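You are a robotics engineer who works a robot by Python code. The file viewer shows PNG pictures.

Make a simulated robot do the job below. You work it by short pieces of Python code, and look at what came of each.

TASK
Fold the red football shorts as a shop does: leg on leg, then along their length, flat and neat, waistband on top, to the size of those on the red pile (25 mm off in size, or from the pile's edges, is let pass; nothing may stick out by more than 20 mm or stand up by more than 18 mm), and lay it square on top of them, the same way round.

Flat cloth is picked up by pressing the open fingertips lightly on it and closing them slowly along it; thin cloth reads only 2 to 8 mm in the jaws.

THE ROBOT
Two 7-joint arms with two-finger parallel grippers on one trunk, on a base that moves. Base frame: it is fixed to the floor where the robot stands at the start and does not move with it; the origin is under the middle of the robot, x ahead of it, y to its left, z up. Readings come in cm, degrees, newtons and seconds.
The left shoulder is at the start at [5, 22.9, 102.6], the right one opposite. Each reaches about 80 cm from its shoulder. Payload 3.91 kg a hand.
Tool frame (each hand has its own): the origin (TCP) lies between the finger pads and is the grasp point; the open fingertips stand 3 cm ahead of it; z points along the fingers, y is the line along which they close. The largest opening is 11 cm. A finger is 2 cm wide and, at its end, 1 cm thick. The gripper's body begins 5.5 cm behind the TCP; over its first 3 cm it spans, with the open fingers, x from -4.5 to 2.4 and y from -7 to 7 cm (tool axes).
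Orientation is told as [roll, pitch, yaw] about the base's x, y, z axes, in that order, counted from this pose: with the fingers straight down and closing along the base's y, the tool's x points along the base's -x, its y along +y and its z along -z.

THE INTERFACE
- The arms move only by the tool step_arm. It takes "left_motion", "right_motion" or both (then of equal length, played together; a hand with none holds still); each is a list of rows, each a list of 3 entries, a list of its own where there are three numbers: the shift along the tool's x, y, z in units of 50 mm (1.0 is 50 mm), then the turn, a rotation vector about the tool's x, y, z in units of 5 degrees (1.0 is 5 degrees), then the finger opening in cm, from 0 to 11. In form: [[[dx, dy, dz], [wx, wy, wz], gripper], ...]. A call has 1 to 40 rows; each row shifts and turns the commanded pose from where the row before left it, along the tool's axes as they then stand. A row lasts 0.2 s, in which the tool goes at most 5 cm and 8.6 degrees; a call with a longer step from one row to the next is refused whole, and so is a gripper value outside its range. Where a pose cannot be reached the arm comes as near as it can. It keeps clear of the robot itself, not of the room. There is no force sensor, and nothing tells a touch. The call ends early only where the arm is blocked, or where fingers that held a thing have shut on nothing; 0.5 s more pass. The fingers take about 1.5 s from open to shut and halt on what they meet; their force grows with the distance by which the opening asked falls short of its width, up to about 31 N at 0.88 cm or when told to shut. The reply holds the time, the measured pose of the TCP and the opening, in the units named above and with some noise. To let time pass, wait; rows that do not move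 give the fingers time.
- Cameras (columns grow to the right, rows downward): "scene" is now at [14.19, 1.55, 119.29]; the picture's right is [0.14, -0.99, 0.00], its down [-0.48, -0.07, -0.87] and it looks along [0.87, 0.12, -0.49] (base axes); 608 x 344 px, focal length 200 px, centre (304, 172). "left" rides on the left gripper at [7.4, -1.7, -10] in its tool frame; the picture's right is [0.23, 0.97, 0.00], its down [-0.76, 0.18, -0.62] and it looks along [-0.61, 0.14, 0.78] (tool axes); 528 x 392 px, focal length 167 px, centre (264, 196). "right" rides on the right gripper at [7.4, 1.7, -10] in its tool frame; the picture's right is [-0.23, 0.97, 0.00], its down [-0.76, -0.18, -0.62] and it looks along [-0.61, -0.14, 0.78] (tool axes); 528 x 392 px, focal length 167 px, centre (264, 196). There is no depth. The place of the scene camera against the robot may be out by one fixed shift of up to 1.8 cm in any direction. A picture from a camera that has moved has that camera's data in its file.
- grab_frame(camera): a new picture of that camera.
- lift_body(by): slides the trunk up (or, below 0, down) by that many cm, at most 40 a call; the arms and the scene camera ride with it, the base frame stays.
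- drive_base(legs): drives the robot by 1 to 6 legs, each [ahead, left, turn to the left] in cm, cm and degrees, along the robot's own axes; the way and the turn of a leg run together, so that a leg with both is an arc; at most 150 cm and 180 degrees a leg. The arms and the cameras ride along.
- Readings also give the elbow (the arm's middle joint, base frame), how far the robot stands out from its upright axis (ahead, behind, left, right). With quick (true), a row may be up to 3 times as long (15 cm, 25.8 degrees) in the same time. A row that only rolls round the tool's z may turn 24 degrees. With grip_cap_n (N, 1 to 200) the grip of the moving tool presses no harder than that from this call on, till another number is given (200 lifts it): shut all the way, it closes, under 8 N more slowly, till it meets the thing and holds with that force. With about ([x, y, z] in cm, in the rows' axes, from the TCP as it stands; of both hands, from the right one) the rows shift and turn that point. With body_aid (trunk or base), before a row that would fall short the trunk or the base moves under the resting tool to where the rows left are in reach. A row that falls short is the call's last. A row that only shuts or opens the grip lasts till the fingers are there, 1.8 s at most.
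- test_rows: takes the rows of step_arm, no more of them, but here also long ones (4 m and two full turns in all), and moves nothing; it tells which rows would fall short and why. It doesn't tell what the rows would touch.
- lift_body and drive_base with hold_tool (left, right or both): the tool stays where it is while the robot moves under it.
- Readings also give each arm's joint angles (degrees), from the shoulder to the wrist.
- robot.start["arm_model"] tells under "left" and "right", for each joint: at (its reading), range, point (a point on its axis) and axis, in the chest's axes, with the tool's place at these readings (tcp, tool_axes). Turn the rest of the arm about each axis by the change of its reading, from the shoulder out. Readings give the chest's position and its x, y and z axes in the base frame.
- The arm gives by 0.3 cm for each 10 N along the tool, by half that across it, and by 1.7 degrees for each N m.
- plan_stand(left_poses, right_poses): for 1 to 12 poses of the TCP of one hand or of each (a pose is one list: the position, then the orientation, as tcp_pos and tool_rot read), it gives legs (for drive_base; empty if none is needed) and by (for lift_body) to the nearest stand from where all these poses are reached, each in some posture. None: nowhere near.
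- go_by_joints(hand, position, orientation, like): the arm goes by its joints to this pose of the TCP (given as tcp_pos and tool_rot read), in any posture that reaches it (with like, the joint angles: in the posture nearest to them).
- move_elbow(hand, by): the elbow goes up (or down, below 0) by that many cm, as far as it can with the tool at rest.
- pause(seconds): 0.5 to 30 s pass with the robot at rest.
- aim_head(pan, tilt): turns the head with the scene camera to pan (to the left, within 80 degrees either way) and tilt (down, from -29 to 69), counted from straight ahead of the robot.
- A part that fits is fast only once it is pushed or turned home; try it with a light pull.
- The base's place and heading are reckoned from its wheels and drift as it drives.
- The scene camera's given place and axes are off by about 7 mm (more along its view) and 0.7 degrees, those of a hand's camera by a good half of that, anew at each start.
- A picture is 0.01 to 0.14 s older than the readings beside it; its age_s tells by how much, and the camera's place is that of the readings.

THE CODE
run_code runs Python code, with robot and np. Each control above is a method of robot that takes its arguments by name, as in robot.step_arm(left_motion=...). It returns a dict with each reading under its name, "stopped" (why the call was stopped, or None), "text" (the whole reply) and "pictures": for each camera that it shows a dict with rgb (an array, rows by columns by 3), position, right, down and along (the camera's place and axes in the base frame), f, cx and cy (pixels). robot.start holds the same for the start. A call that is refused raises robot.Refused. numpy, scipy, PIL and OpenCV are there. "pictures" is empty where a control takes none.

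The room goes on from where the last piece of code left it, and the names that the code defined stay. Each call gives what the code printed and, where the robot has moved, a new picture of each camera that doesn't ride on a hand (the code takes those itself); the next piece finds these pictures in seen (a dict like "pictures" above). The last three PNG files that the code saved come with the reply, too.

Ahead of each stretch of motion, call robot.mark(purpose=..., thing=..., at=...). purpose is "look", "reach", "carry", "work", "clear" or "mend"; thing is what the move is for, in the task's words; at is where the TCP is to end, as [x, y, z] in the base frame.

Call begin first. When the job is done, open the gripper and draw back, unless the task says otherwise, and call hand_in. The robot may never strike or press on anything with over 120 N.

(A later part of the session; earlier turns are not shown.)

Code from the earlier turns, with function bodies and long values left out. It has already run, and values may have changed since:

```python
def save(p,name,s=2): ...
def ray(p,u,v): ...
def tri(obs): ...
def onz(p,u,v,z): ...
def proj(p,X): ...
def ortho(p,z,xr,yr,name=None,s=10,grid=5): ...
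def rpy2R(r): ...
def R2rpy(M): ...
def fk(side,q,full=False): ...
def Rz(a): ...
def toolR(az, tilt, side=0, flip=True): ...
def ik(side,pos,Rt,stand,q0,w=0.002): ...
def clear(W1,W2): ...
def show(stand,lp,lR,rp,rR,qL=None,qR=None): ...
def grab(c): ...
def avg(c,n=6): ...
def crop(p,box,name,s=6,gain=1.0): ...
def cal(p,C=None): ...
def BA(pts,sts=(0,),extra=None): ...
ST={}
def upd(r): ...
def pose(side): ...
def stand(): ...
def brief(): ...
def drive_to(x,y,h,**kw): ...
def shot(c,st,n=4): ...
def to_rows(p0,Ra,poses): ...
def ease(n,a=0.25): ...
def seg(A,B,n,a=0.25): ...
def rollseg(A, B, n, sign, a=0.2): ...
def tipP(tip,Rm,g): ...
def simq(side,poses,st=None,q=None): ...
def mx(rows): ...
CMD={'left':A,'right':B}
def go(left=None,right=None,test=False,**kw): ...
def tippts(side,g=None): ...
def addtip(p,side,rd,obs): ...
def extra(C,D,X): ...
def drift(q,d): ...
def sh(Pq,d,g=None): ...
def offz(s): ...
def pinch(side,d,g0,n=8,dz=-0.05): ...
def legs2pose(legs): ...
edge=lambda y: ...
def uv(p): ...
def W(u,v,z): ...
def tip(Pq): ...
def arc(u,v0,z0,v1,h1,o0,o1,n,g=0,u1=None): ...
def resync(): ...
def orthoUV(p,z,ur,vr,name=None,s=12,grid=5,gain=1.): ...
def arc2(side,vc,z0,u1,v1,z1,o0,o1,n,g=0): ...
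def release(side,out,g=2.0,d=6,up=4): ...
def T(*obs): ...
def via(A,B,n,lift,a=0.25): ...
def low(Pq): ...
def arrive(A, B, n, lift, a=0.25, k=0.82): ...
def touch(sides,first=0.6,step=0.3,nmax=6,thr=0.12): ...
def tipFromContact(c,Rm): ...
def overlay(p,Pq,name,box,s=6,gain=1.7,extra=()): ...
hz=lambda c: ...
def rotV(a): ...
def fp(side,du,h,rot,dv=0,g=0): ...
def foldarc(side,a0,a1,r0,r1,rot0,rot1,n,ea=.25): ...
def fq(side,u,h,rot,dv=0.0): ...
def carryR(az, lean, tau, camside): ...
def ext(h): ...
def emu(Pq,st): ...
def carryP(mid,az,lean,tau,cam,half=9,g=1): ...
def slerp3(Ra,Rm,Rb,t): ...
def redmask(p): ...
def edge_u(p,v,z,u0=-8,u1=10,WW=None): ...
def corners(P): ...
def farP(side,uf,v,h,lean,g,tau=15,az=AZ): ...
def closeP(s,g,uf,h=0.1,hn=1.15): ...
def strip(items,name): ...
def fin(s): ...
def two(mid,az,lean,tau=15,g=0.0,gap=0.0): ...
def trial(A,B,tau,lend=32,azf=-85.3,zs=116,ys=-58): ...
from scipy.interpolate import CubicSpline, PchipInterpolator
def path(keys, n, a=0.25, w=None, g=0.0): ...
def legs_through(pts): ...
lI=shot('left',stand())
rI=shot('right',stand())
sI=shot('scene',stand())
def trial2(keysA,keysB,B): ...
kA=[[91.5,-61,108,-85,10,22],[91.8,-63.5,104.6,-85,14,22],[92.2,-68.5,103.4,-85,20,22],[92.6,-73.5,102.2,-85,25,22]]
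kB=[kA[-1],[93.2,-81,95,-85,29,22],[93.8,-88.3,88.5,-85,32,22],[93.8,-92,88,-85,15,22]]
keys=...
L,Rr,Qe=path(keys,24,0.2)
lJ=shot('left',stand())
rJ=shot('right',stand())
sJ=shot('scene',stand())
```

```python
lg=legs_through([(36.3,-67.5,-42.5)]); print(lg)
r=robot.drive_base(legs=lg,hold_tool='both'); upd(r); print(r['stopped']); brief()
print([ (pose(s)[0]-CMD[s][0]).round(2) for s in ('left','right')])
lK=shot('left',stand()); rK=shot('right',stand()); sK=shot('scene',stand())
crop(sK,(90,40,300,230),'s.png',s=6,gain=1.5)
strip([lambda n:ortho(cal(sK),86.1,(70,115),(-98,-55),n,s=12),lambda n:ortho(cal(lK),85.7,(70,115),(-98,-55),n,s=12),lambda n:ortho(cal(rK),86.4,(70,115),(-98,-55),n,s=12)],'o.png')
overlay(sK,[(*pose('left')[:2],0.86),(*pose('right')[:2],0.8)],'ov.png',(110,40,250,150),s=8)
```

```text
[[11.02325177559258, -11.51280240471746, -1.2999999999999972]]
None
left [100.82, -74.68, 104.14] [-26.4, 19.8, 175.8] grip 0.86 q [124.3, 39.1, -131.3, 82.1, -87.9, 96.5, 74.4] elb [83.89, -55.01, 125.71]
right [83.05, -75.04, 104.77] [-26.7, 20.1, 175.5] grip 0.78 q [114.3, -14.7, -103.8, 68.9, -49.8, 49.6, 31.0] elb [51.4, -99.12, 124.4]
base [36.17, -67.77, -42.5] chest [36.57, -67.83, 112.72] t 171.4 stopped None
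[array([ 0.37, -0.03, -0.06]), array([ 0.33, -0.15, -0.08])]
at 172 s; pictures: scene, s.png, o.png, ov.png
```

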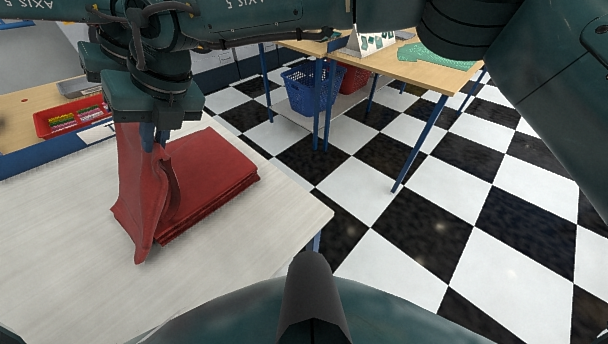

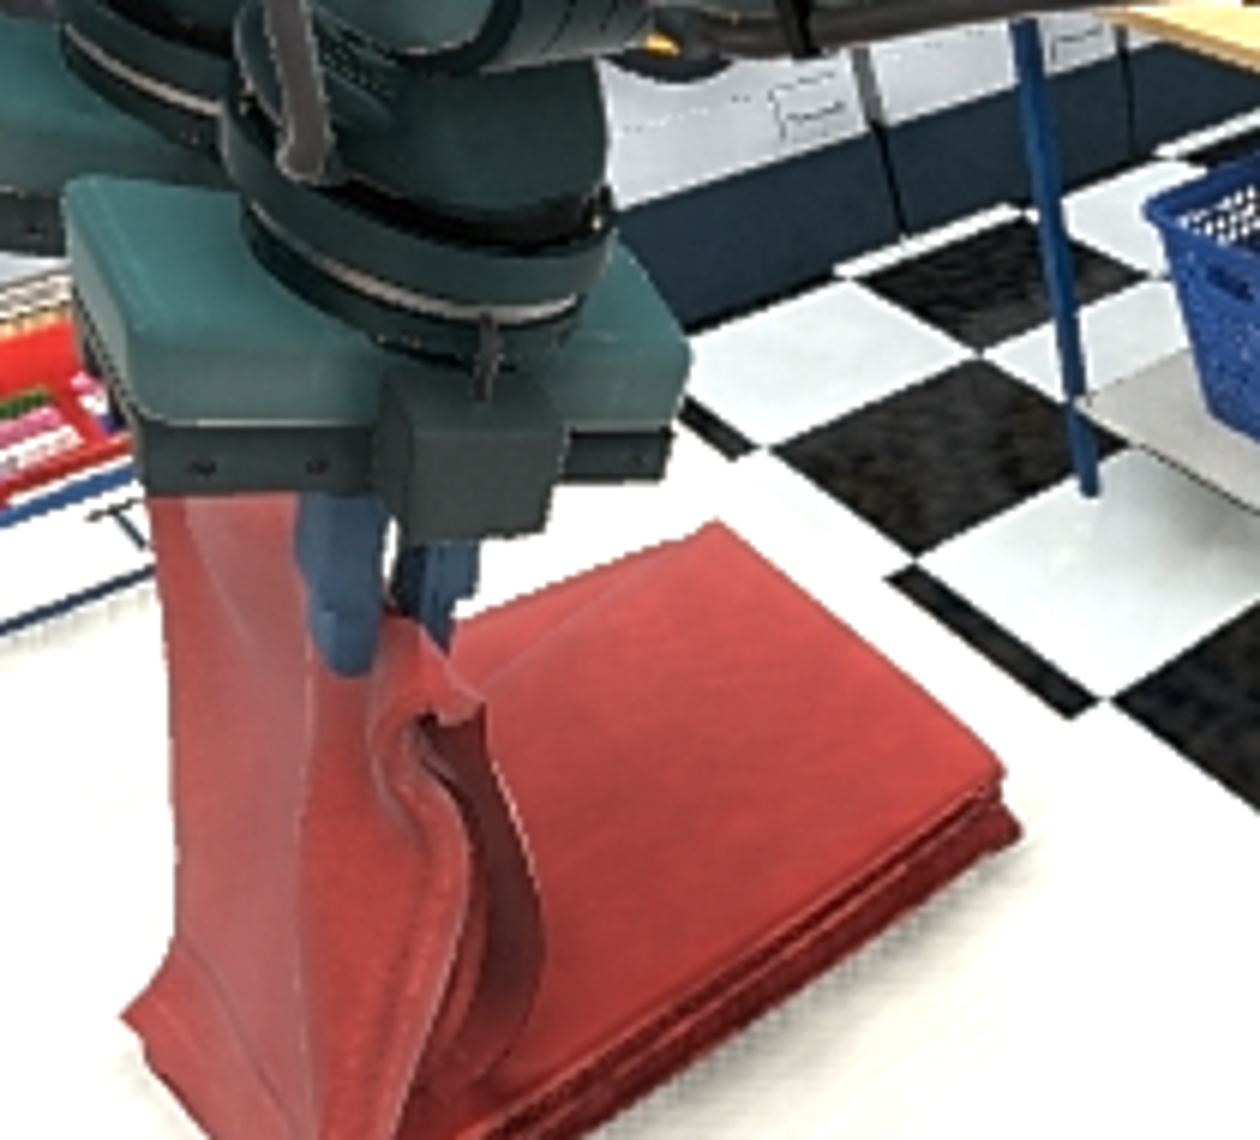

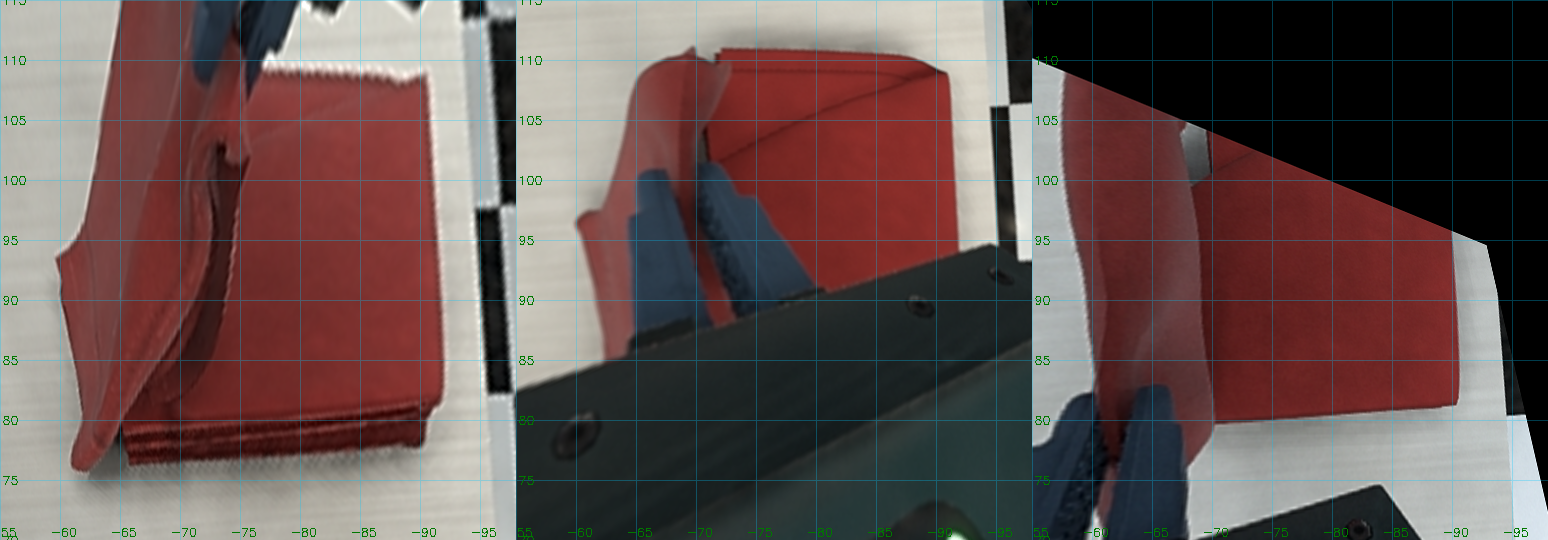

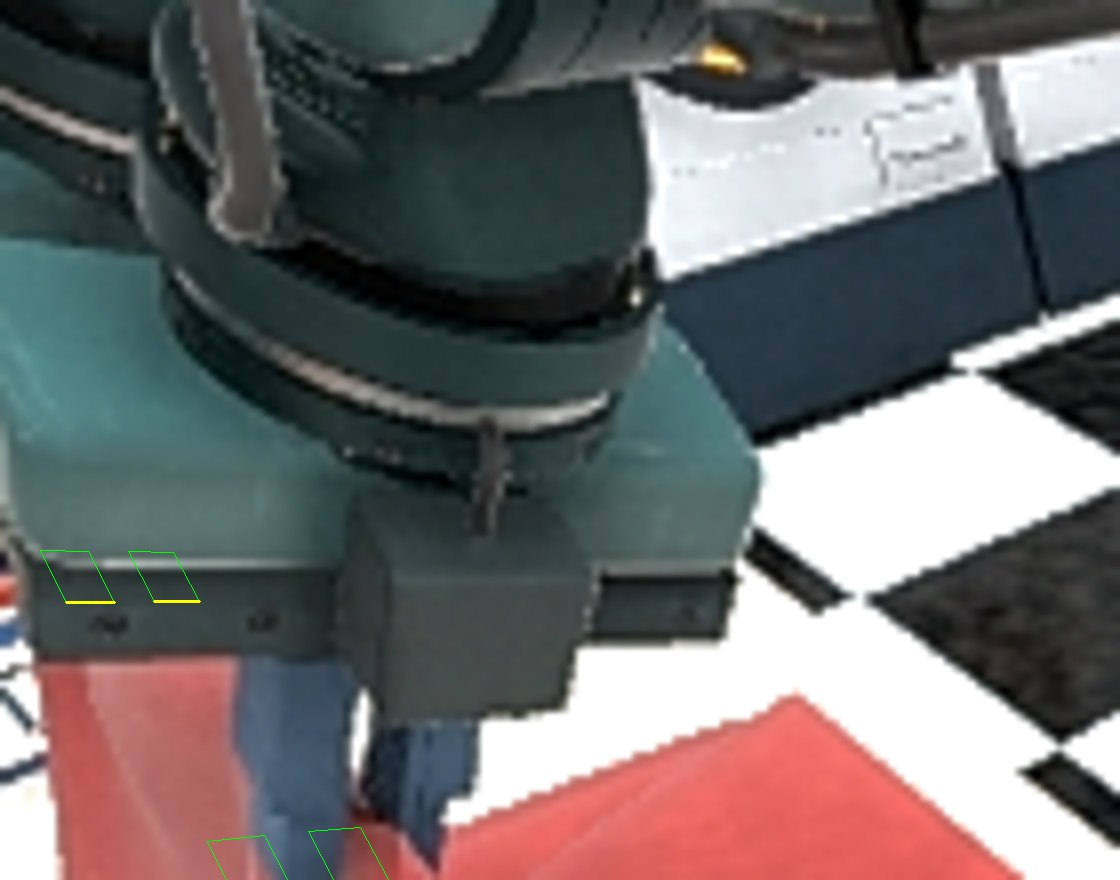

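```python
print('NR',tri([(cal(rI),260+(1612-900)/4,538/4),(cal(rJ),451.5,153)]))
print('FR',tri([(cal(lI),240+820/5,80+384/5),(cal(lJ),433.5,150)]))
resync()
def path2(keys,n,a=0.25,g=0.0):
    # keys: [xl,yl,zl,xr,yr,zr,az,lean,tau]
    K=np.array(keys,float)
    d=np.linalg.norm(np.diff(K[:,:3],axis=0),axis=1)+0.1*np.abs(np.diff(K[:,7]))
    s=np.r_[0,np.cumsum(d)]/d.sum()
    f=PchipInterpolator(s,K) if len(K)>2 else (lambda t:K[0]+t*(K[1]-K[0]))
    Q=[f(t) for t in ease(n,a)]
    return [tipP(q[:3],carryR(*q[6:9],1),g) for q in Q],[tipP(q[3:6],carryR(*q[6:9],1),g) for q in Q]
tl,tr=tip(CMD['left']),tip(CMD['right']); print(tl,tr)
keys=[[*tl,*tr,-85,25,22],[102.5,-79.5,97.6, 84.8,-79.2,98.25,-85.5,28,22],[103.0,-84.5,92.6, 85.3,-83.9,93.25,-86,31,22],[103.1,-87.3,89.0, 85.4,-86.5,89.65,-86.3,32,22]]
L,Rr=path2(keys,18,0.25)
go(left=L,right=Rr,test=True)
robot.mark(purpose='carry',thing='folded red football shorts',at=[84.4,-89.7,90.2])
go(left=L,right=Rr); brief()
lL=shot('left',stand()); rL=shot('right',stand()); sL=shot('scene',stand())
save(lL,'l.png'); save(rL,'r.png'); crop(sL,(110,90,290,270),'s.png',s=7,gain=1.5)
```

```text
NR (array([ 81.31, -90.93,  84.1 ]), [0.01, 0.01])
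FR (array([108.91, -90.61,  86.06]), [0.05, 0.05])
[101.825483   -73.41634064 101.61172609] [ 84.07396742 -73.76846284 102.25312019]
every row is in reach [(np.float64(1.4), np.float64(0.7)), (np.float64(1.4), np.float64(0.7))]
left off [-0.01  0.01  0.08] [-0.2 -0.2  0. ] grip 0.86 tip [103.09 -87.29  89.08]
right off [-0.06  0.04  0.08] [ 0.2 -0.  -0.1] grip 0.76 tip [ 85.34 -86.45  89.74]
left [102.06, -88.83, 91.44] [-33.8, 18.7, 171.7] grip 0.86 q [92.9, 6.3, -126.7, 30.4, -89.7, 94.0, 61.7] elb [79.8, -73.79, 113.0]
right [84.31, -88.0, 92.09] [-34.2, 18.5, 171.4] grip 0.76 q [92.8, -2.3, -106.4, 62.8, -50.8, 47.6, 9.9] elb [49.8, -106.61, 113.51]
base [36.17, -67.77, -42.5] chest [36.56, -67.76, 112.61] t 176.2 stopped None
at 176 s; pictures: scene, l.png, r.png, s.png
```

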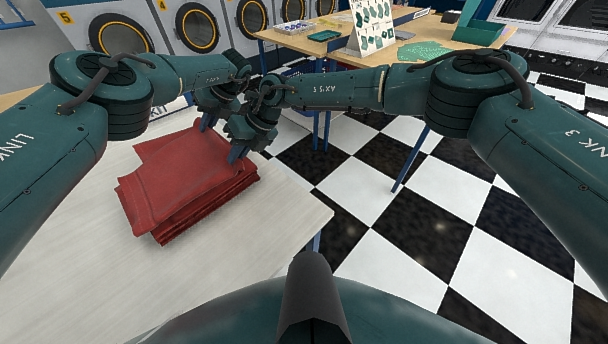

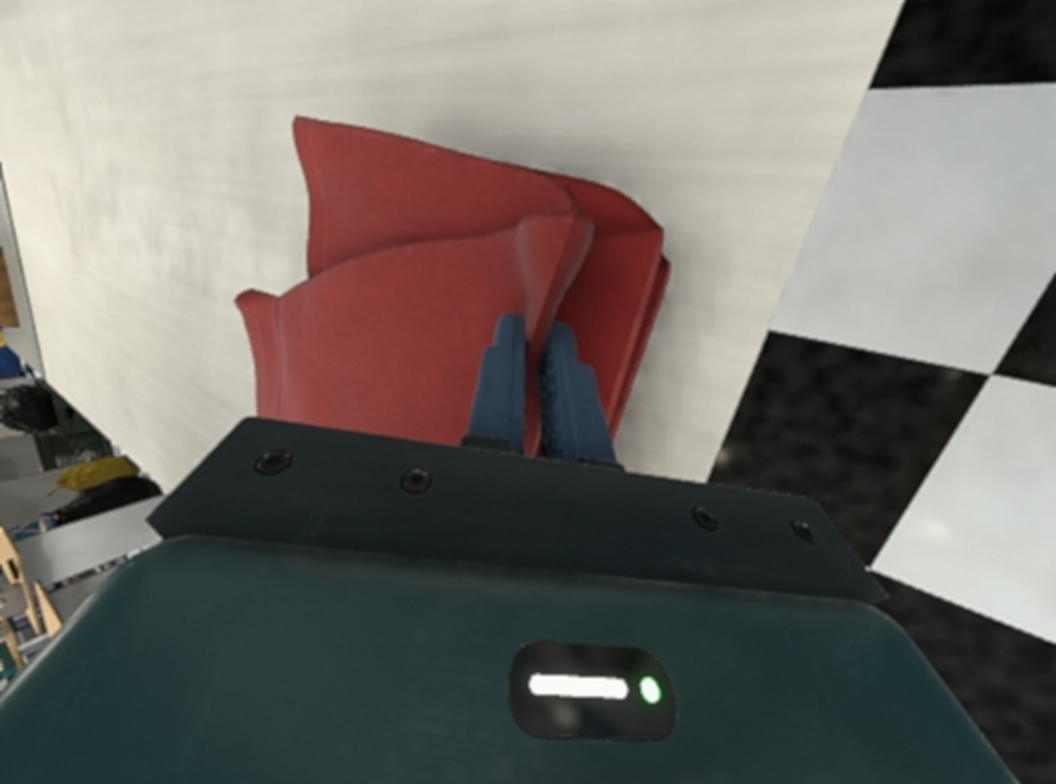

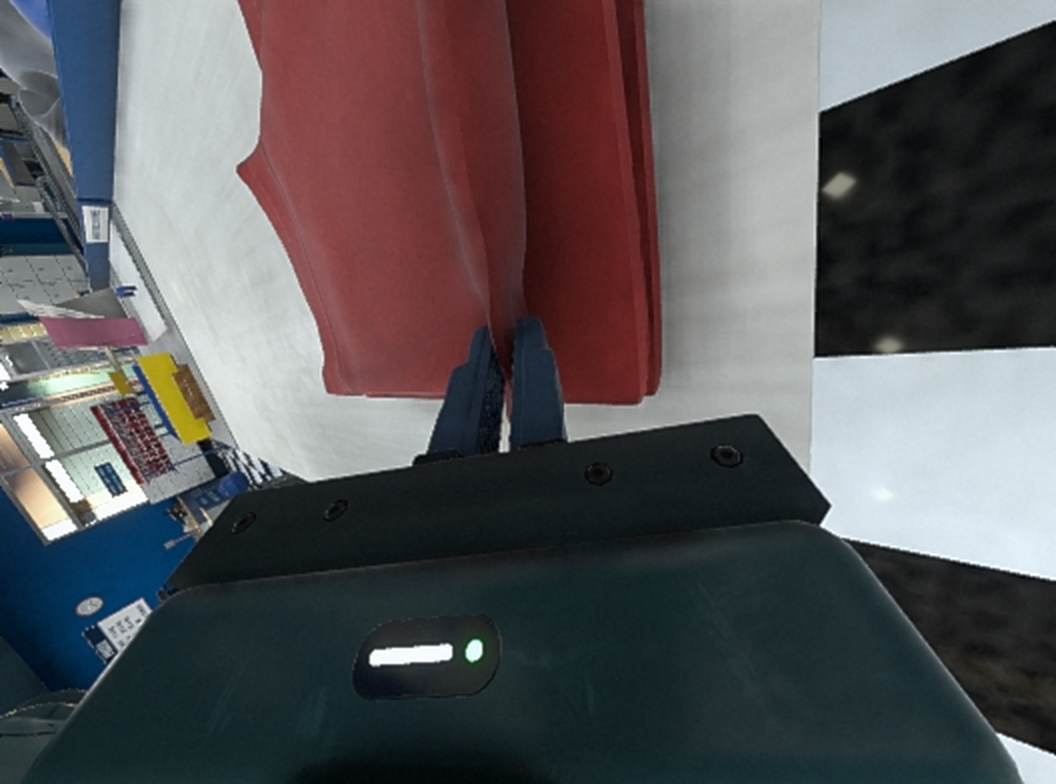

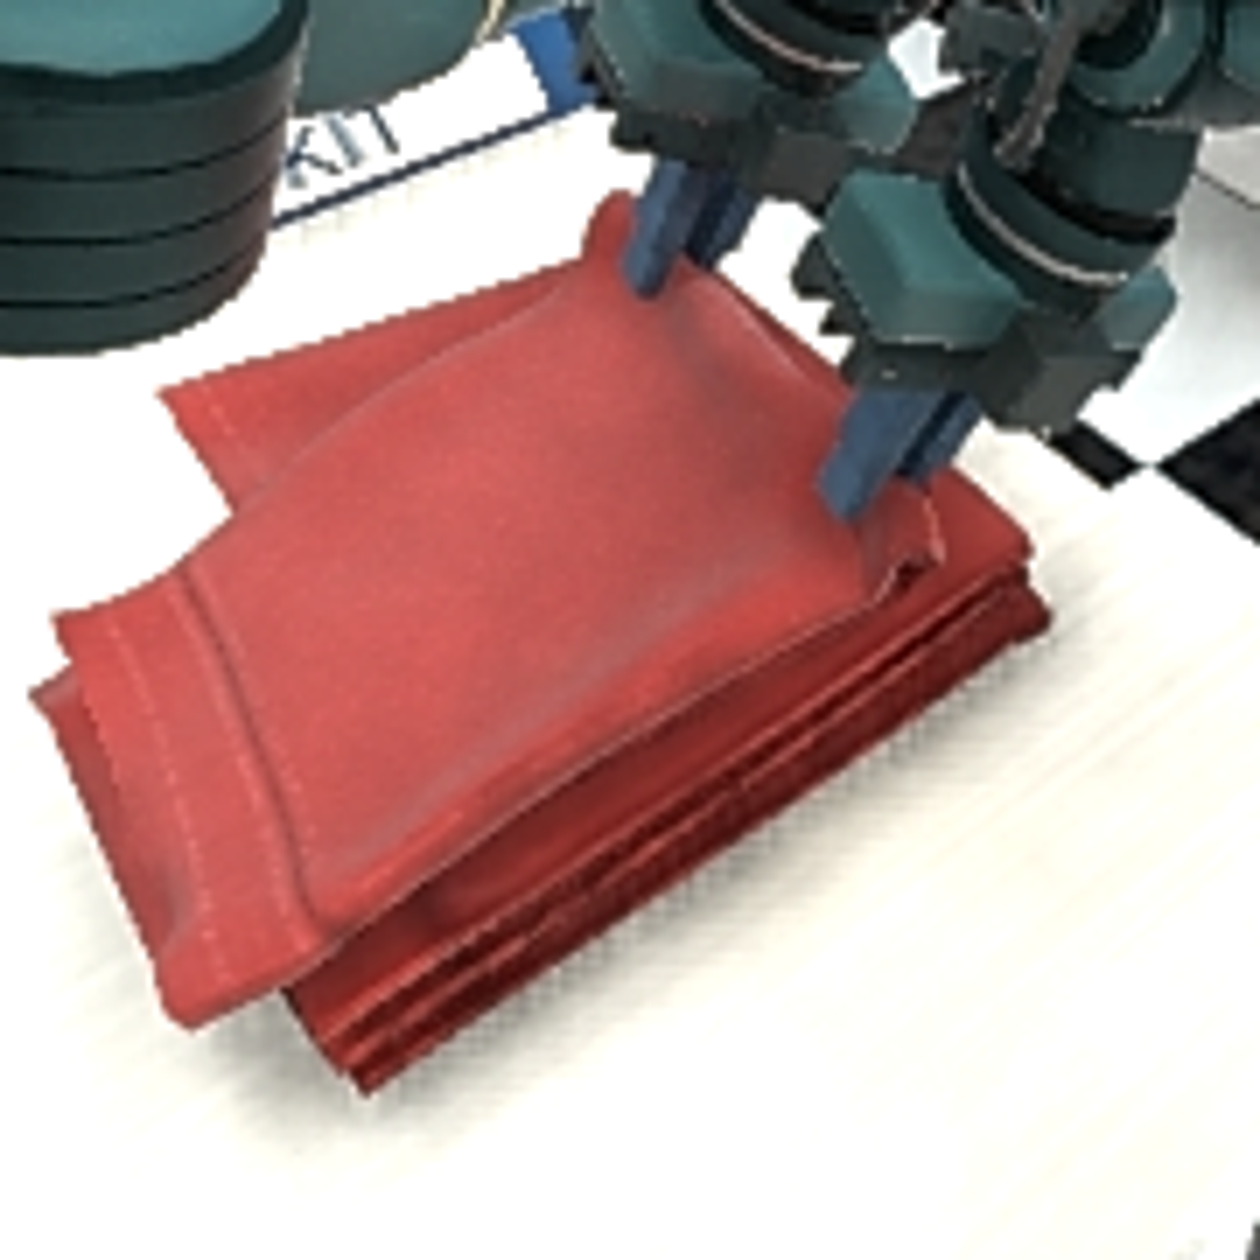

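```python
def br(p,g): 
    q=dict(cal(p)); q['rgb']=np.clip(p['rgb'].astype(float)*g,0,255).astype('u1'); return q
strip([lambda n:ortho(br(sL,1.5),87.0,(72,115),(-98,-55),n,s=18),lambda n:ortho(br(sK,1.5),86.1,(72,115),(-98,-55),n,s=18)],'o.png')
strip([lambda n:ortho(br(lL,1.5),86.0,(72,115),(-98,-55),n,s=18),lambda n:ortho(br(rL,1.5),86.4,(72,115),(-98,-55),n,s=18)],'o2.png')
print('FR',tri([(cal(lI),240+820/5,80+384/5),(cal(lJ),433.5,150),(cal(lL),331,115)]))
print('NR',tri([(cal(rJ),451.5,153),(cal(rL),321,202)]))
print('band outer top',tri([(cal(sL),110+55/7,90+615/7),(cal(lL),117.5,150)]),tri([(cal(sL),110+55/7,90+615/7),(cal(rL),118.5,84.5)]))
print('hem outer',tri([(cal(sL),110+160/7,90+392/7),(cal(lL),147.5,58.5)]))
print('band centre',tri([(cal(sL),110+185/7,90+1028/7),(cal(rL),163.5,196.5)]))
```

```text
FR (array([108.92, -90.68,  85.95]), [0.04, 0.06, 0.02])
NR (array([ 81.39, -90.53,  85.77]), [0.22, 0.22])
band outer top (array([ 98.68, -63.98,  89.23]), [0.09, 0.09]) (array([ 98.18, -64.15,  90.01]), [0.45, 0.45])
hem outer (array([110.56, -69.36,  88.63]), [0.2, 0.2])
band centre (array([ 80.38, -63.  ,  89.02]), [0.83, 0.83])
at 176 s; pictures: o.png, o2.png
```

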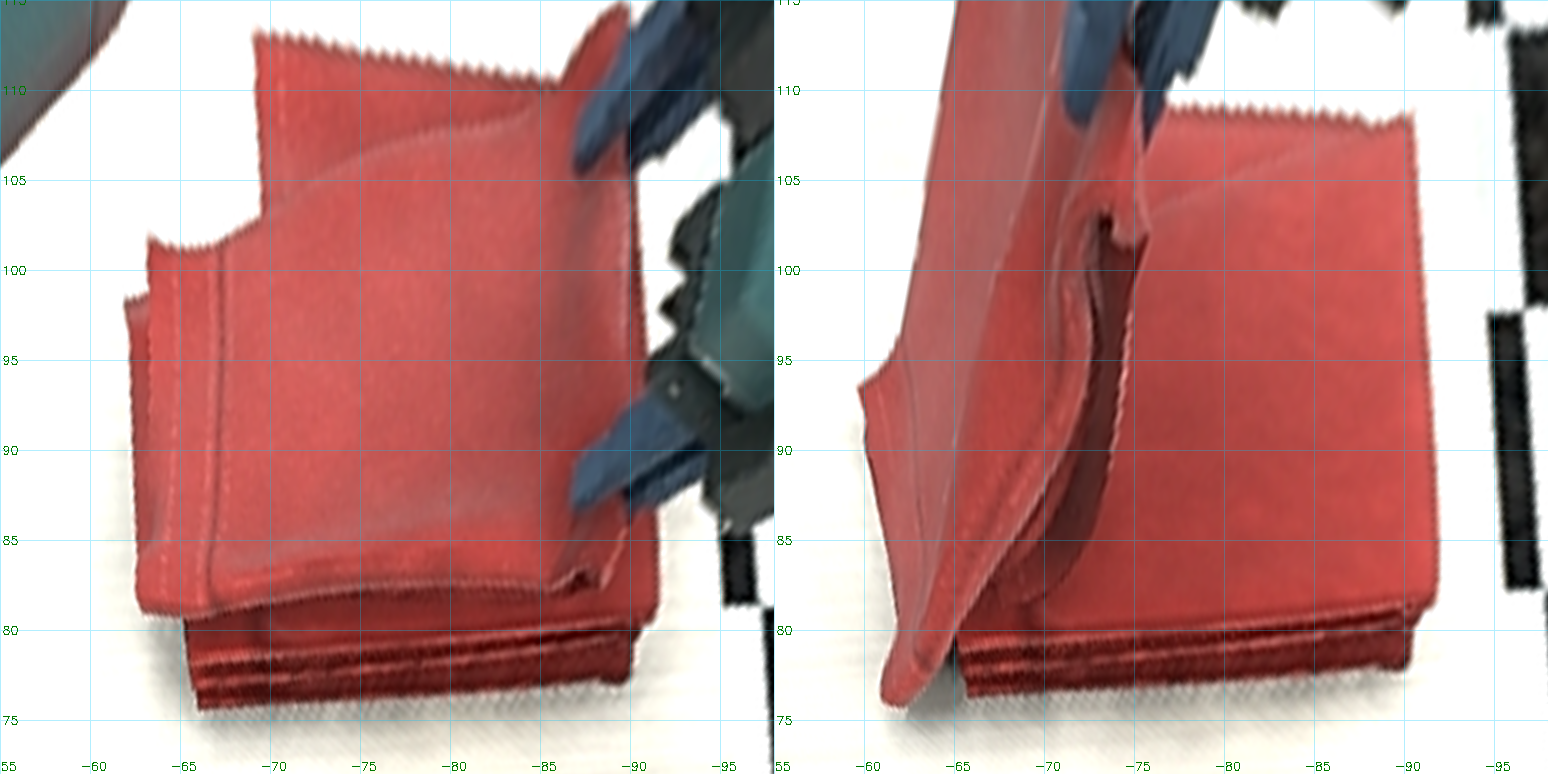

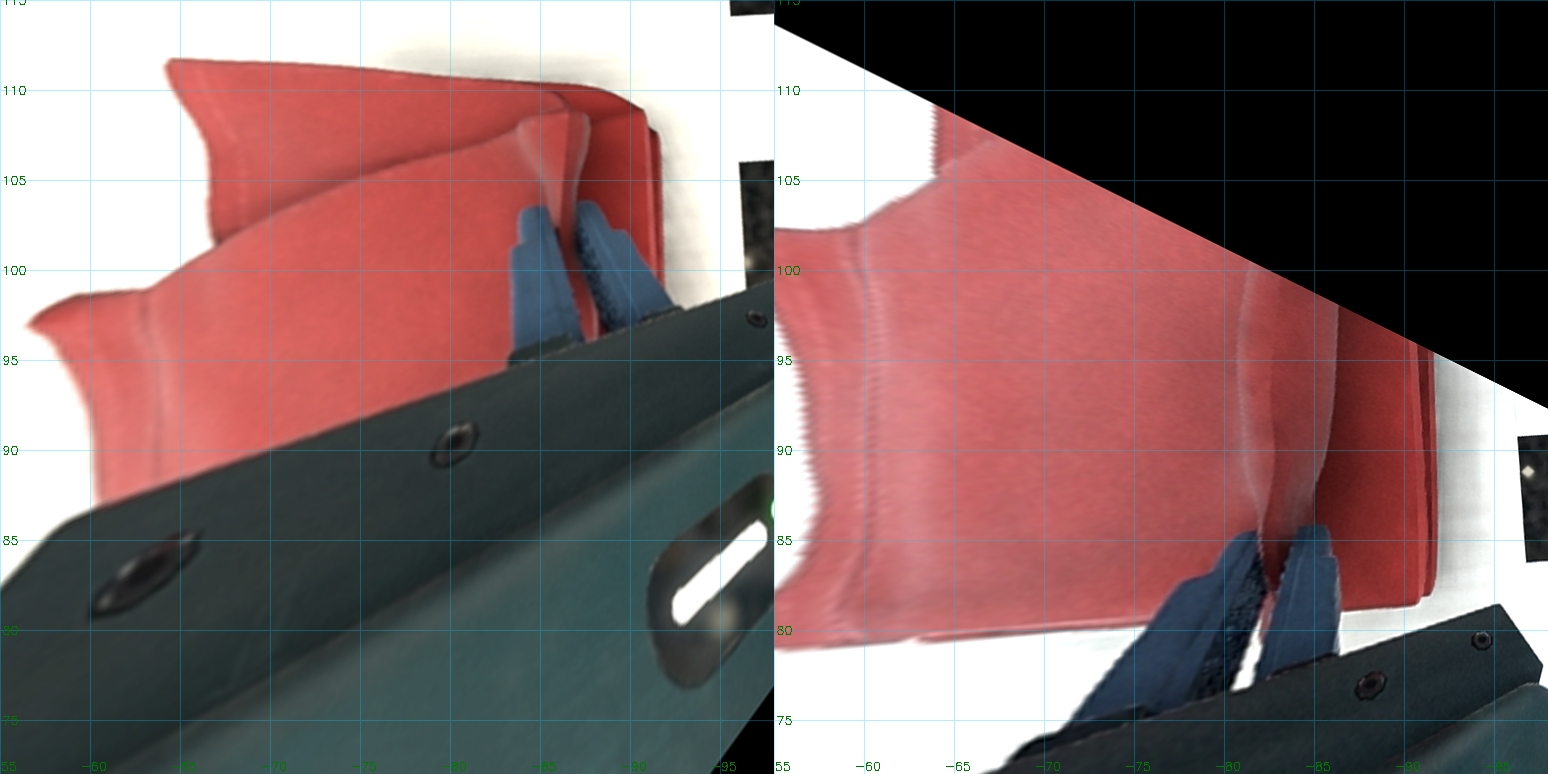

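```python
l8=shot('left',stand(),10); s8=shot('scene',stand(),12)
crop(l8,(105,45,345,170),'h.png',s=7,gain=1.7)
crop(s8,(110,150,270,255),'s.png',s=10,gain=2.0)
```

```text
at 176 s; pictures: h.png, s.png
```

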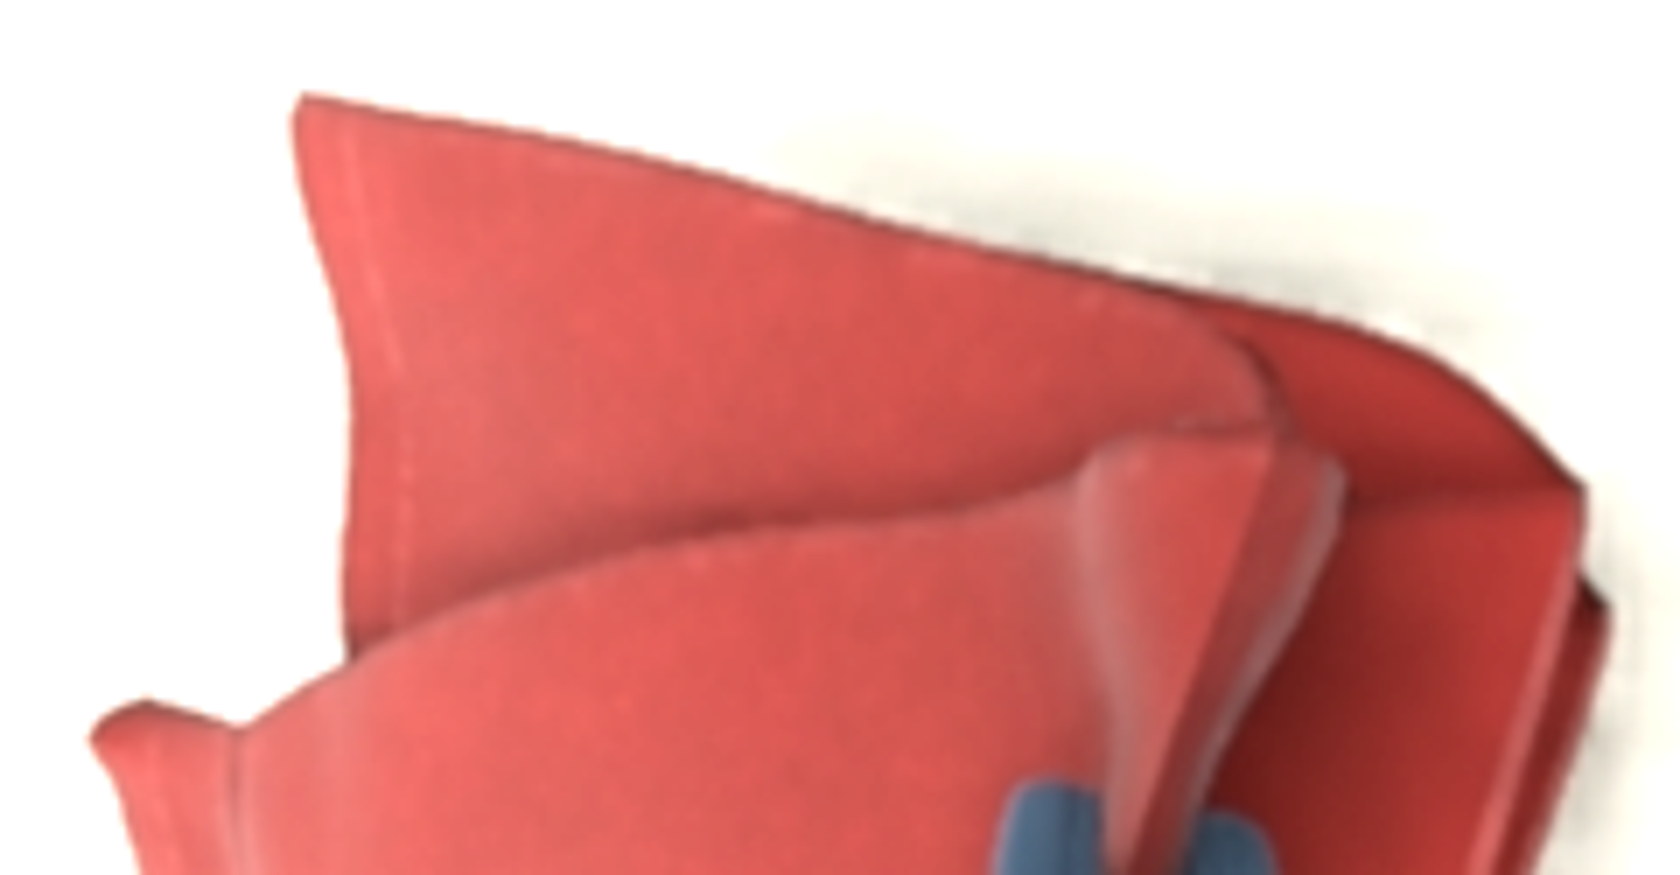

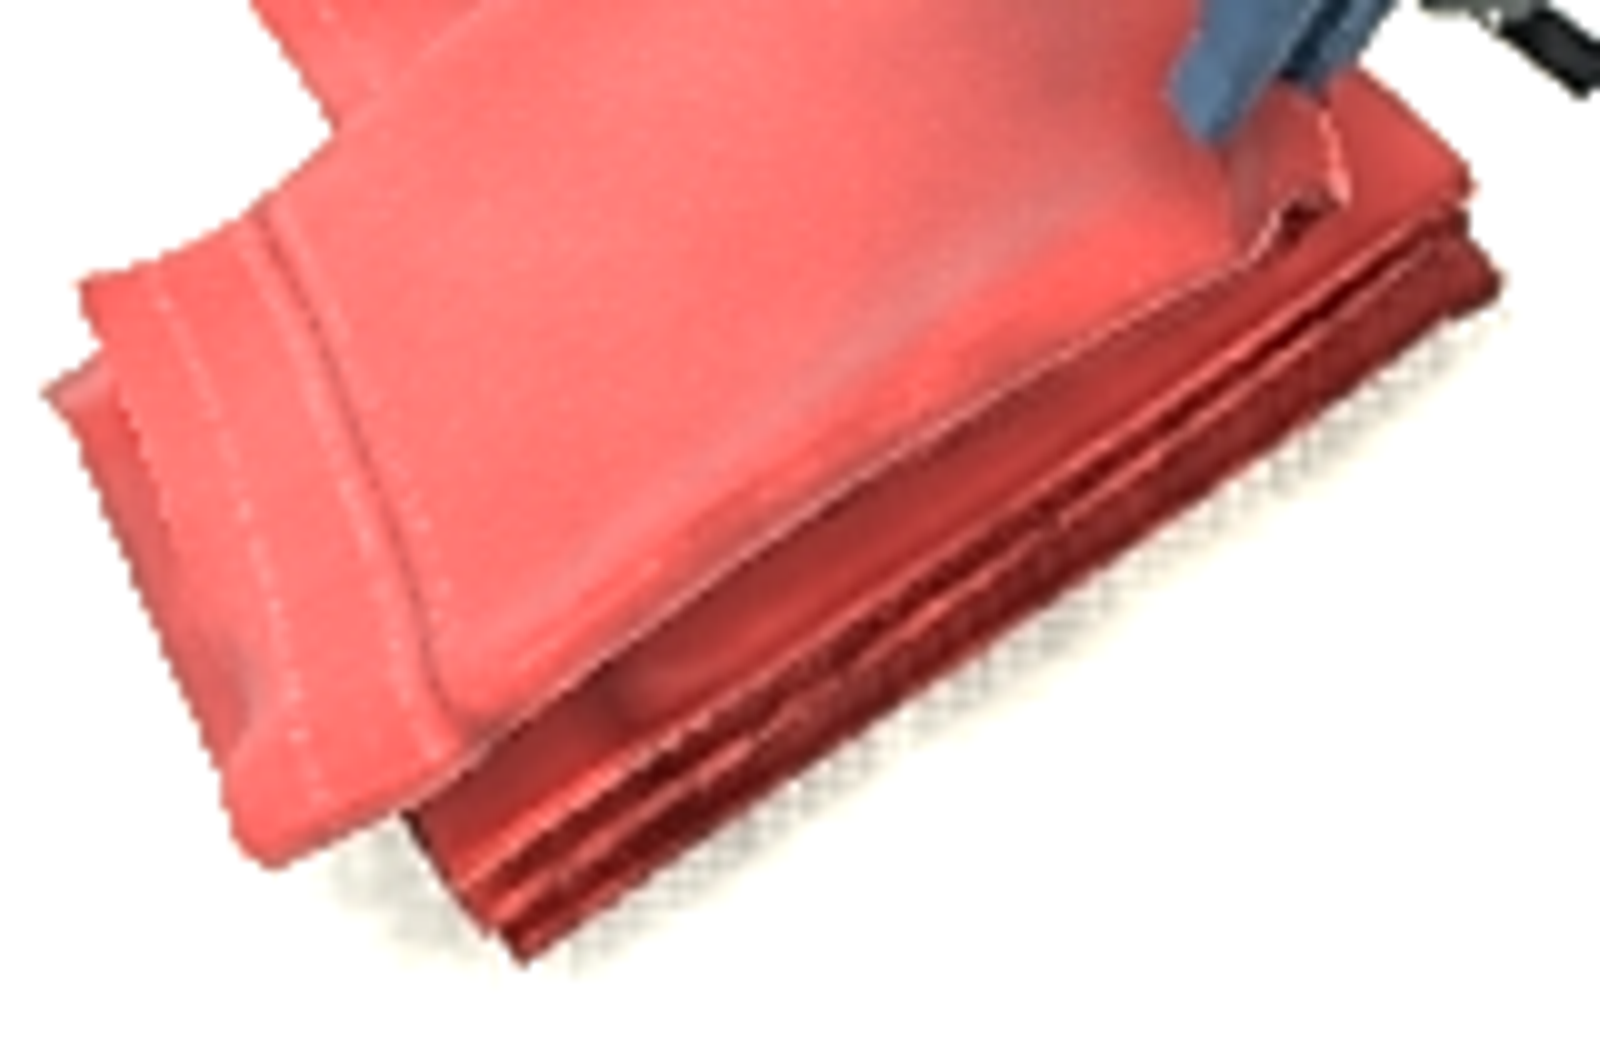

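```python
tl,tr=tip(CMD['left']),tip(CMD['right'])
keys=[[*tl,*tr,-86.3,32,22],[102.9,-88.5,88.1, 85.2,-87.7,88.6,-86.3,32,22],[102.8,-89.2,87.35, 85.1,-88.45,87.85,-86.3,32,22]]
L,Rr=path2(keys,6,0.3)
go(left=L,right=Rr,test=True)
go(left=L,right=Rr); print(offz('left'),offz('right'),[min(c[:,2].min() for c in corners(CMD[s]).values()).round(2) for s in ('left','right')])
lM=shot('left',stand()); rM=shot('right',stand()); sM=shot('scene',stand(),8)
crop(sM,(110,90,290,270),'s.png',s=7,gain=1.5)
strip([lambda n:ortho(br(sM,1.5),87.0,(72,115),(-98,-55),n,s=18),lambda n:ortho(br(sK,1.5),86.1,(72,115),(-98,-55),n,s=18)],'o.png')
strip([lambda n:ortho(br(lM,1.5),86.5,(72,115),(-98,-55),n,s=18),lambda n:ortho(br(rM,1.5),86.9,(72,115),(-98,-55),n,s=18)],'o2.png')
```

```text
left hand would fall short: row 5 (row 5: the arm is stretched; short by 0.4 cm and 0.0 degrees; the last pose is in reach with the trunk moved by -5.0 cm; with body_aid the robot looks for a place from which the rows are in reach) [(np.float64(0.6), np.float64(0.0)), (np.float64(0.6), np.float64(0.0))]
left off [-0.1   0.42  0.67] [ 0.3 -0.2 -0.3] grip 0.88 tip [102.71 -88.77  88.03]
right off [-0.02  0.4   0.52] [ 0.8 -0.5 -0.1] grip 0.9 tip [ 85.1  -88.02  88.4 ]
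0.6711104920429705 0.5211104920429932 [np.float64(86.5), np.float64(87.0)]
at 178 s; pictures: scene, s.png, o.png, o2.png
```

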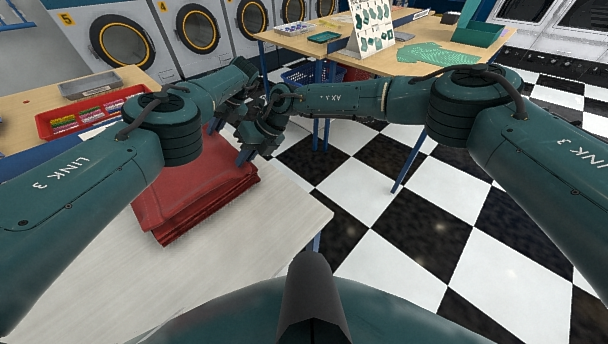

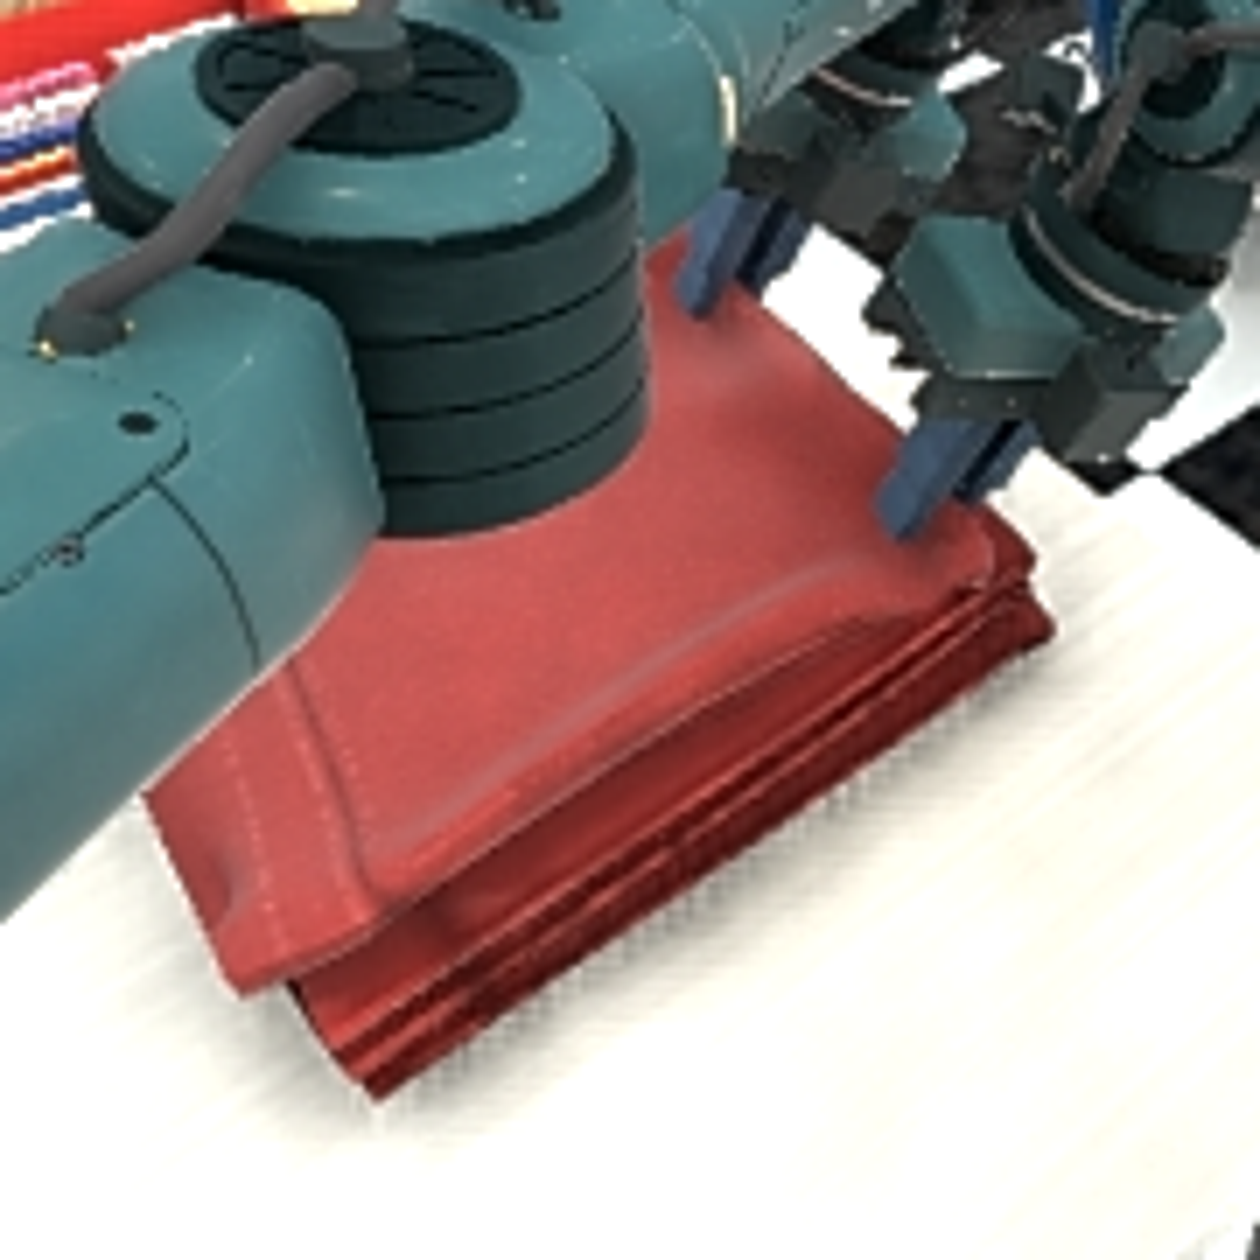

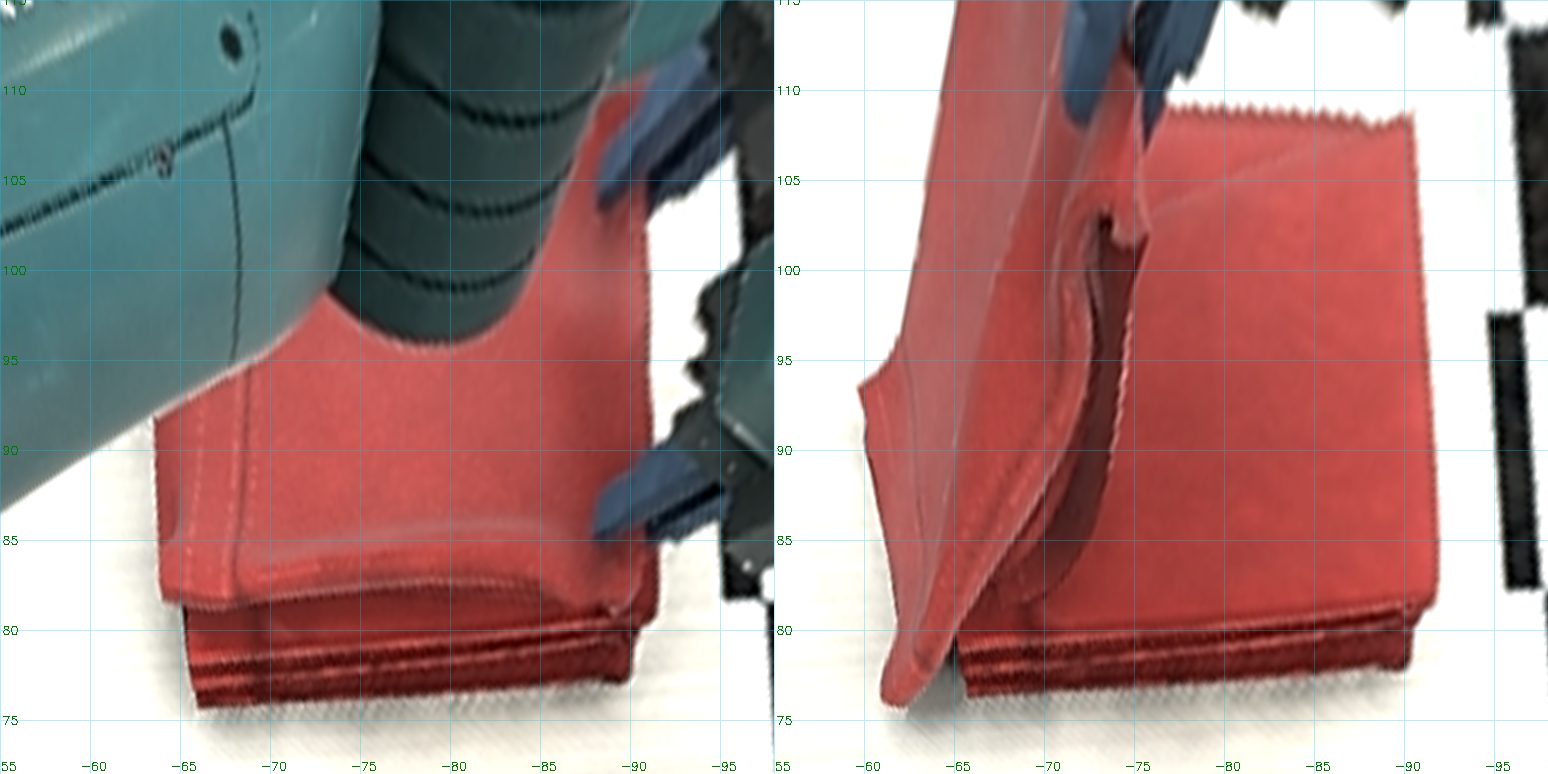

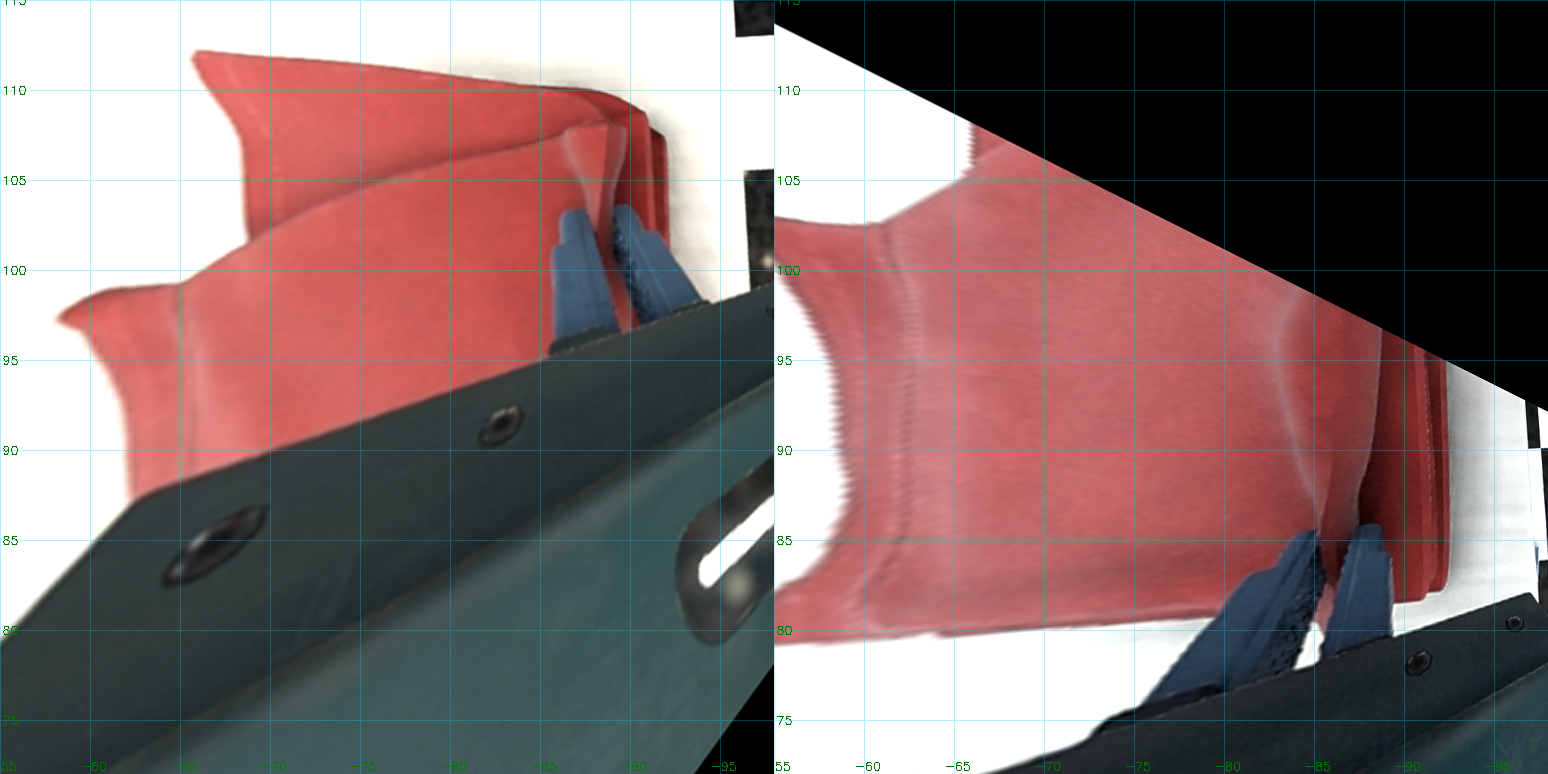

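```python
print(ST['stopped']); print(ST['text']); print([ (tip(p)).round(2) for p in Rr])
strip([lambda n:crop(lM,(190,70,350,250),n,s=5,gain=1.6),lambda n:crop(rM,(190,70,350,250),n,s=5,gain=1.6)],'h.png')
```

```text
None
time_s: 177.8
left_tcp_pos: [101.67, -90.32, 90.38]
left_tool_rot: [-34.3, 18.7, 171.2]
left_grip_width: 0.88
left_joint angles: [83.5, -3.2, -106.4, 8.0, -111.1, 95.0, 51.6]
left_elbow: [75.81, -77.49, 109.2]
left hand out of reach, approached as far as the arm can: row 5 (row 5: the arm is stretched; short by 0.4 cm and 0.0 degrees)
right_tcp_pos: [84.05, -89.59, 90.73]
right_tool_rot: [-34.9, 18.9, 171.2]
right_grip_width: 0.9
right_joint angles: [89.7, -0.7, -106.2, 61.6, -50.9, 47.3, 6.0]
right_elbow: [49.29, -107.2, 112.59]
left joints allow a turn about the tool's z of: [220.0, -120.0]
right joints allow a turn about the tool's z of: [200.0, -20.0]
trunk travel left (down, up): [-34.7, 15.6]
robot x, y, heading: [36.17, -67.77, -42.5]
stands out: [71.0, 30.0, 30.0, 30.0]
chest position: [36.49, -67.69, 113.28]
chest axes: [[0.7388, -0.6739, 0.0012], [0.6739, 0.7388, 0.0001], [-0.001, 0.0008, 1.0]]
head pan, tilt: [0.0, 48.0]
[array([ 85.37, -86.64,  89.54]), array([ 85.3 , -87.04,  89.19]), array([ 85.23, -87.52,  88.77]), array([ 85.16, -87.97,  88.34]), array([ 85.11, -88.33,  87.97]), array([ 85.1 , -88.45,  87.85])]
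at 178 s; pictures: h.png
```

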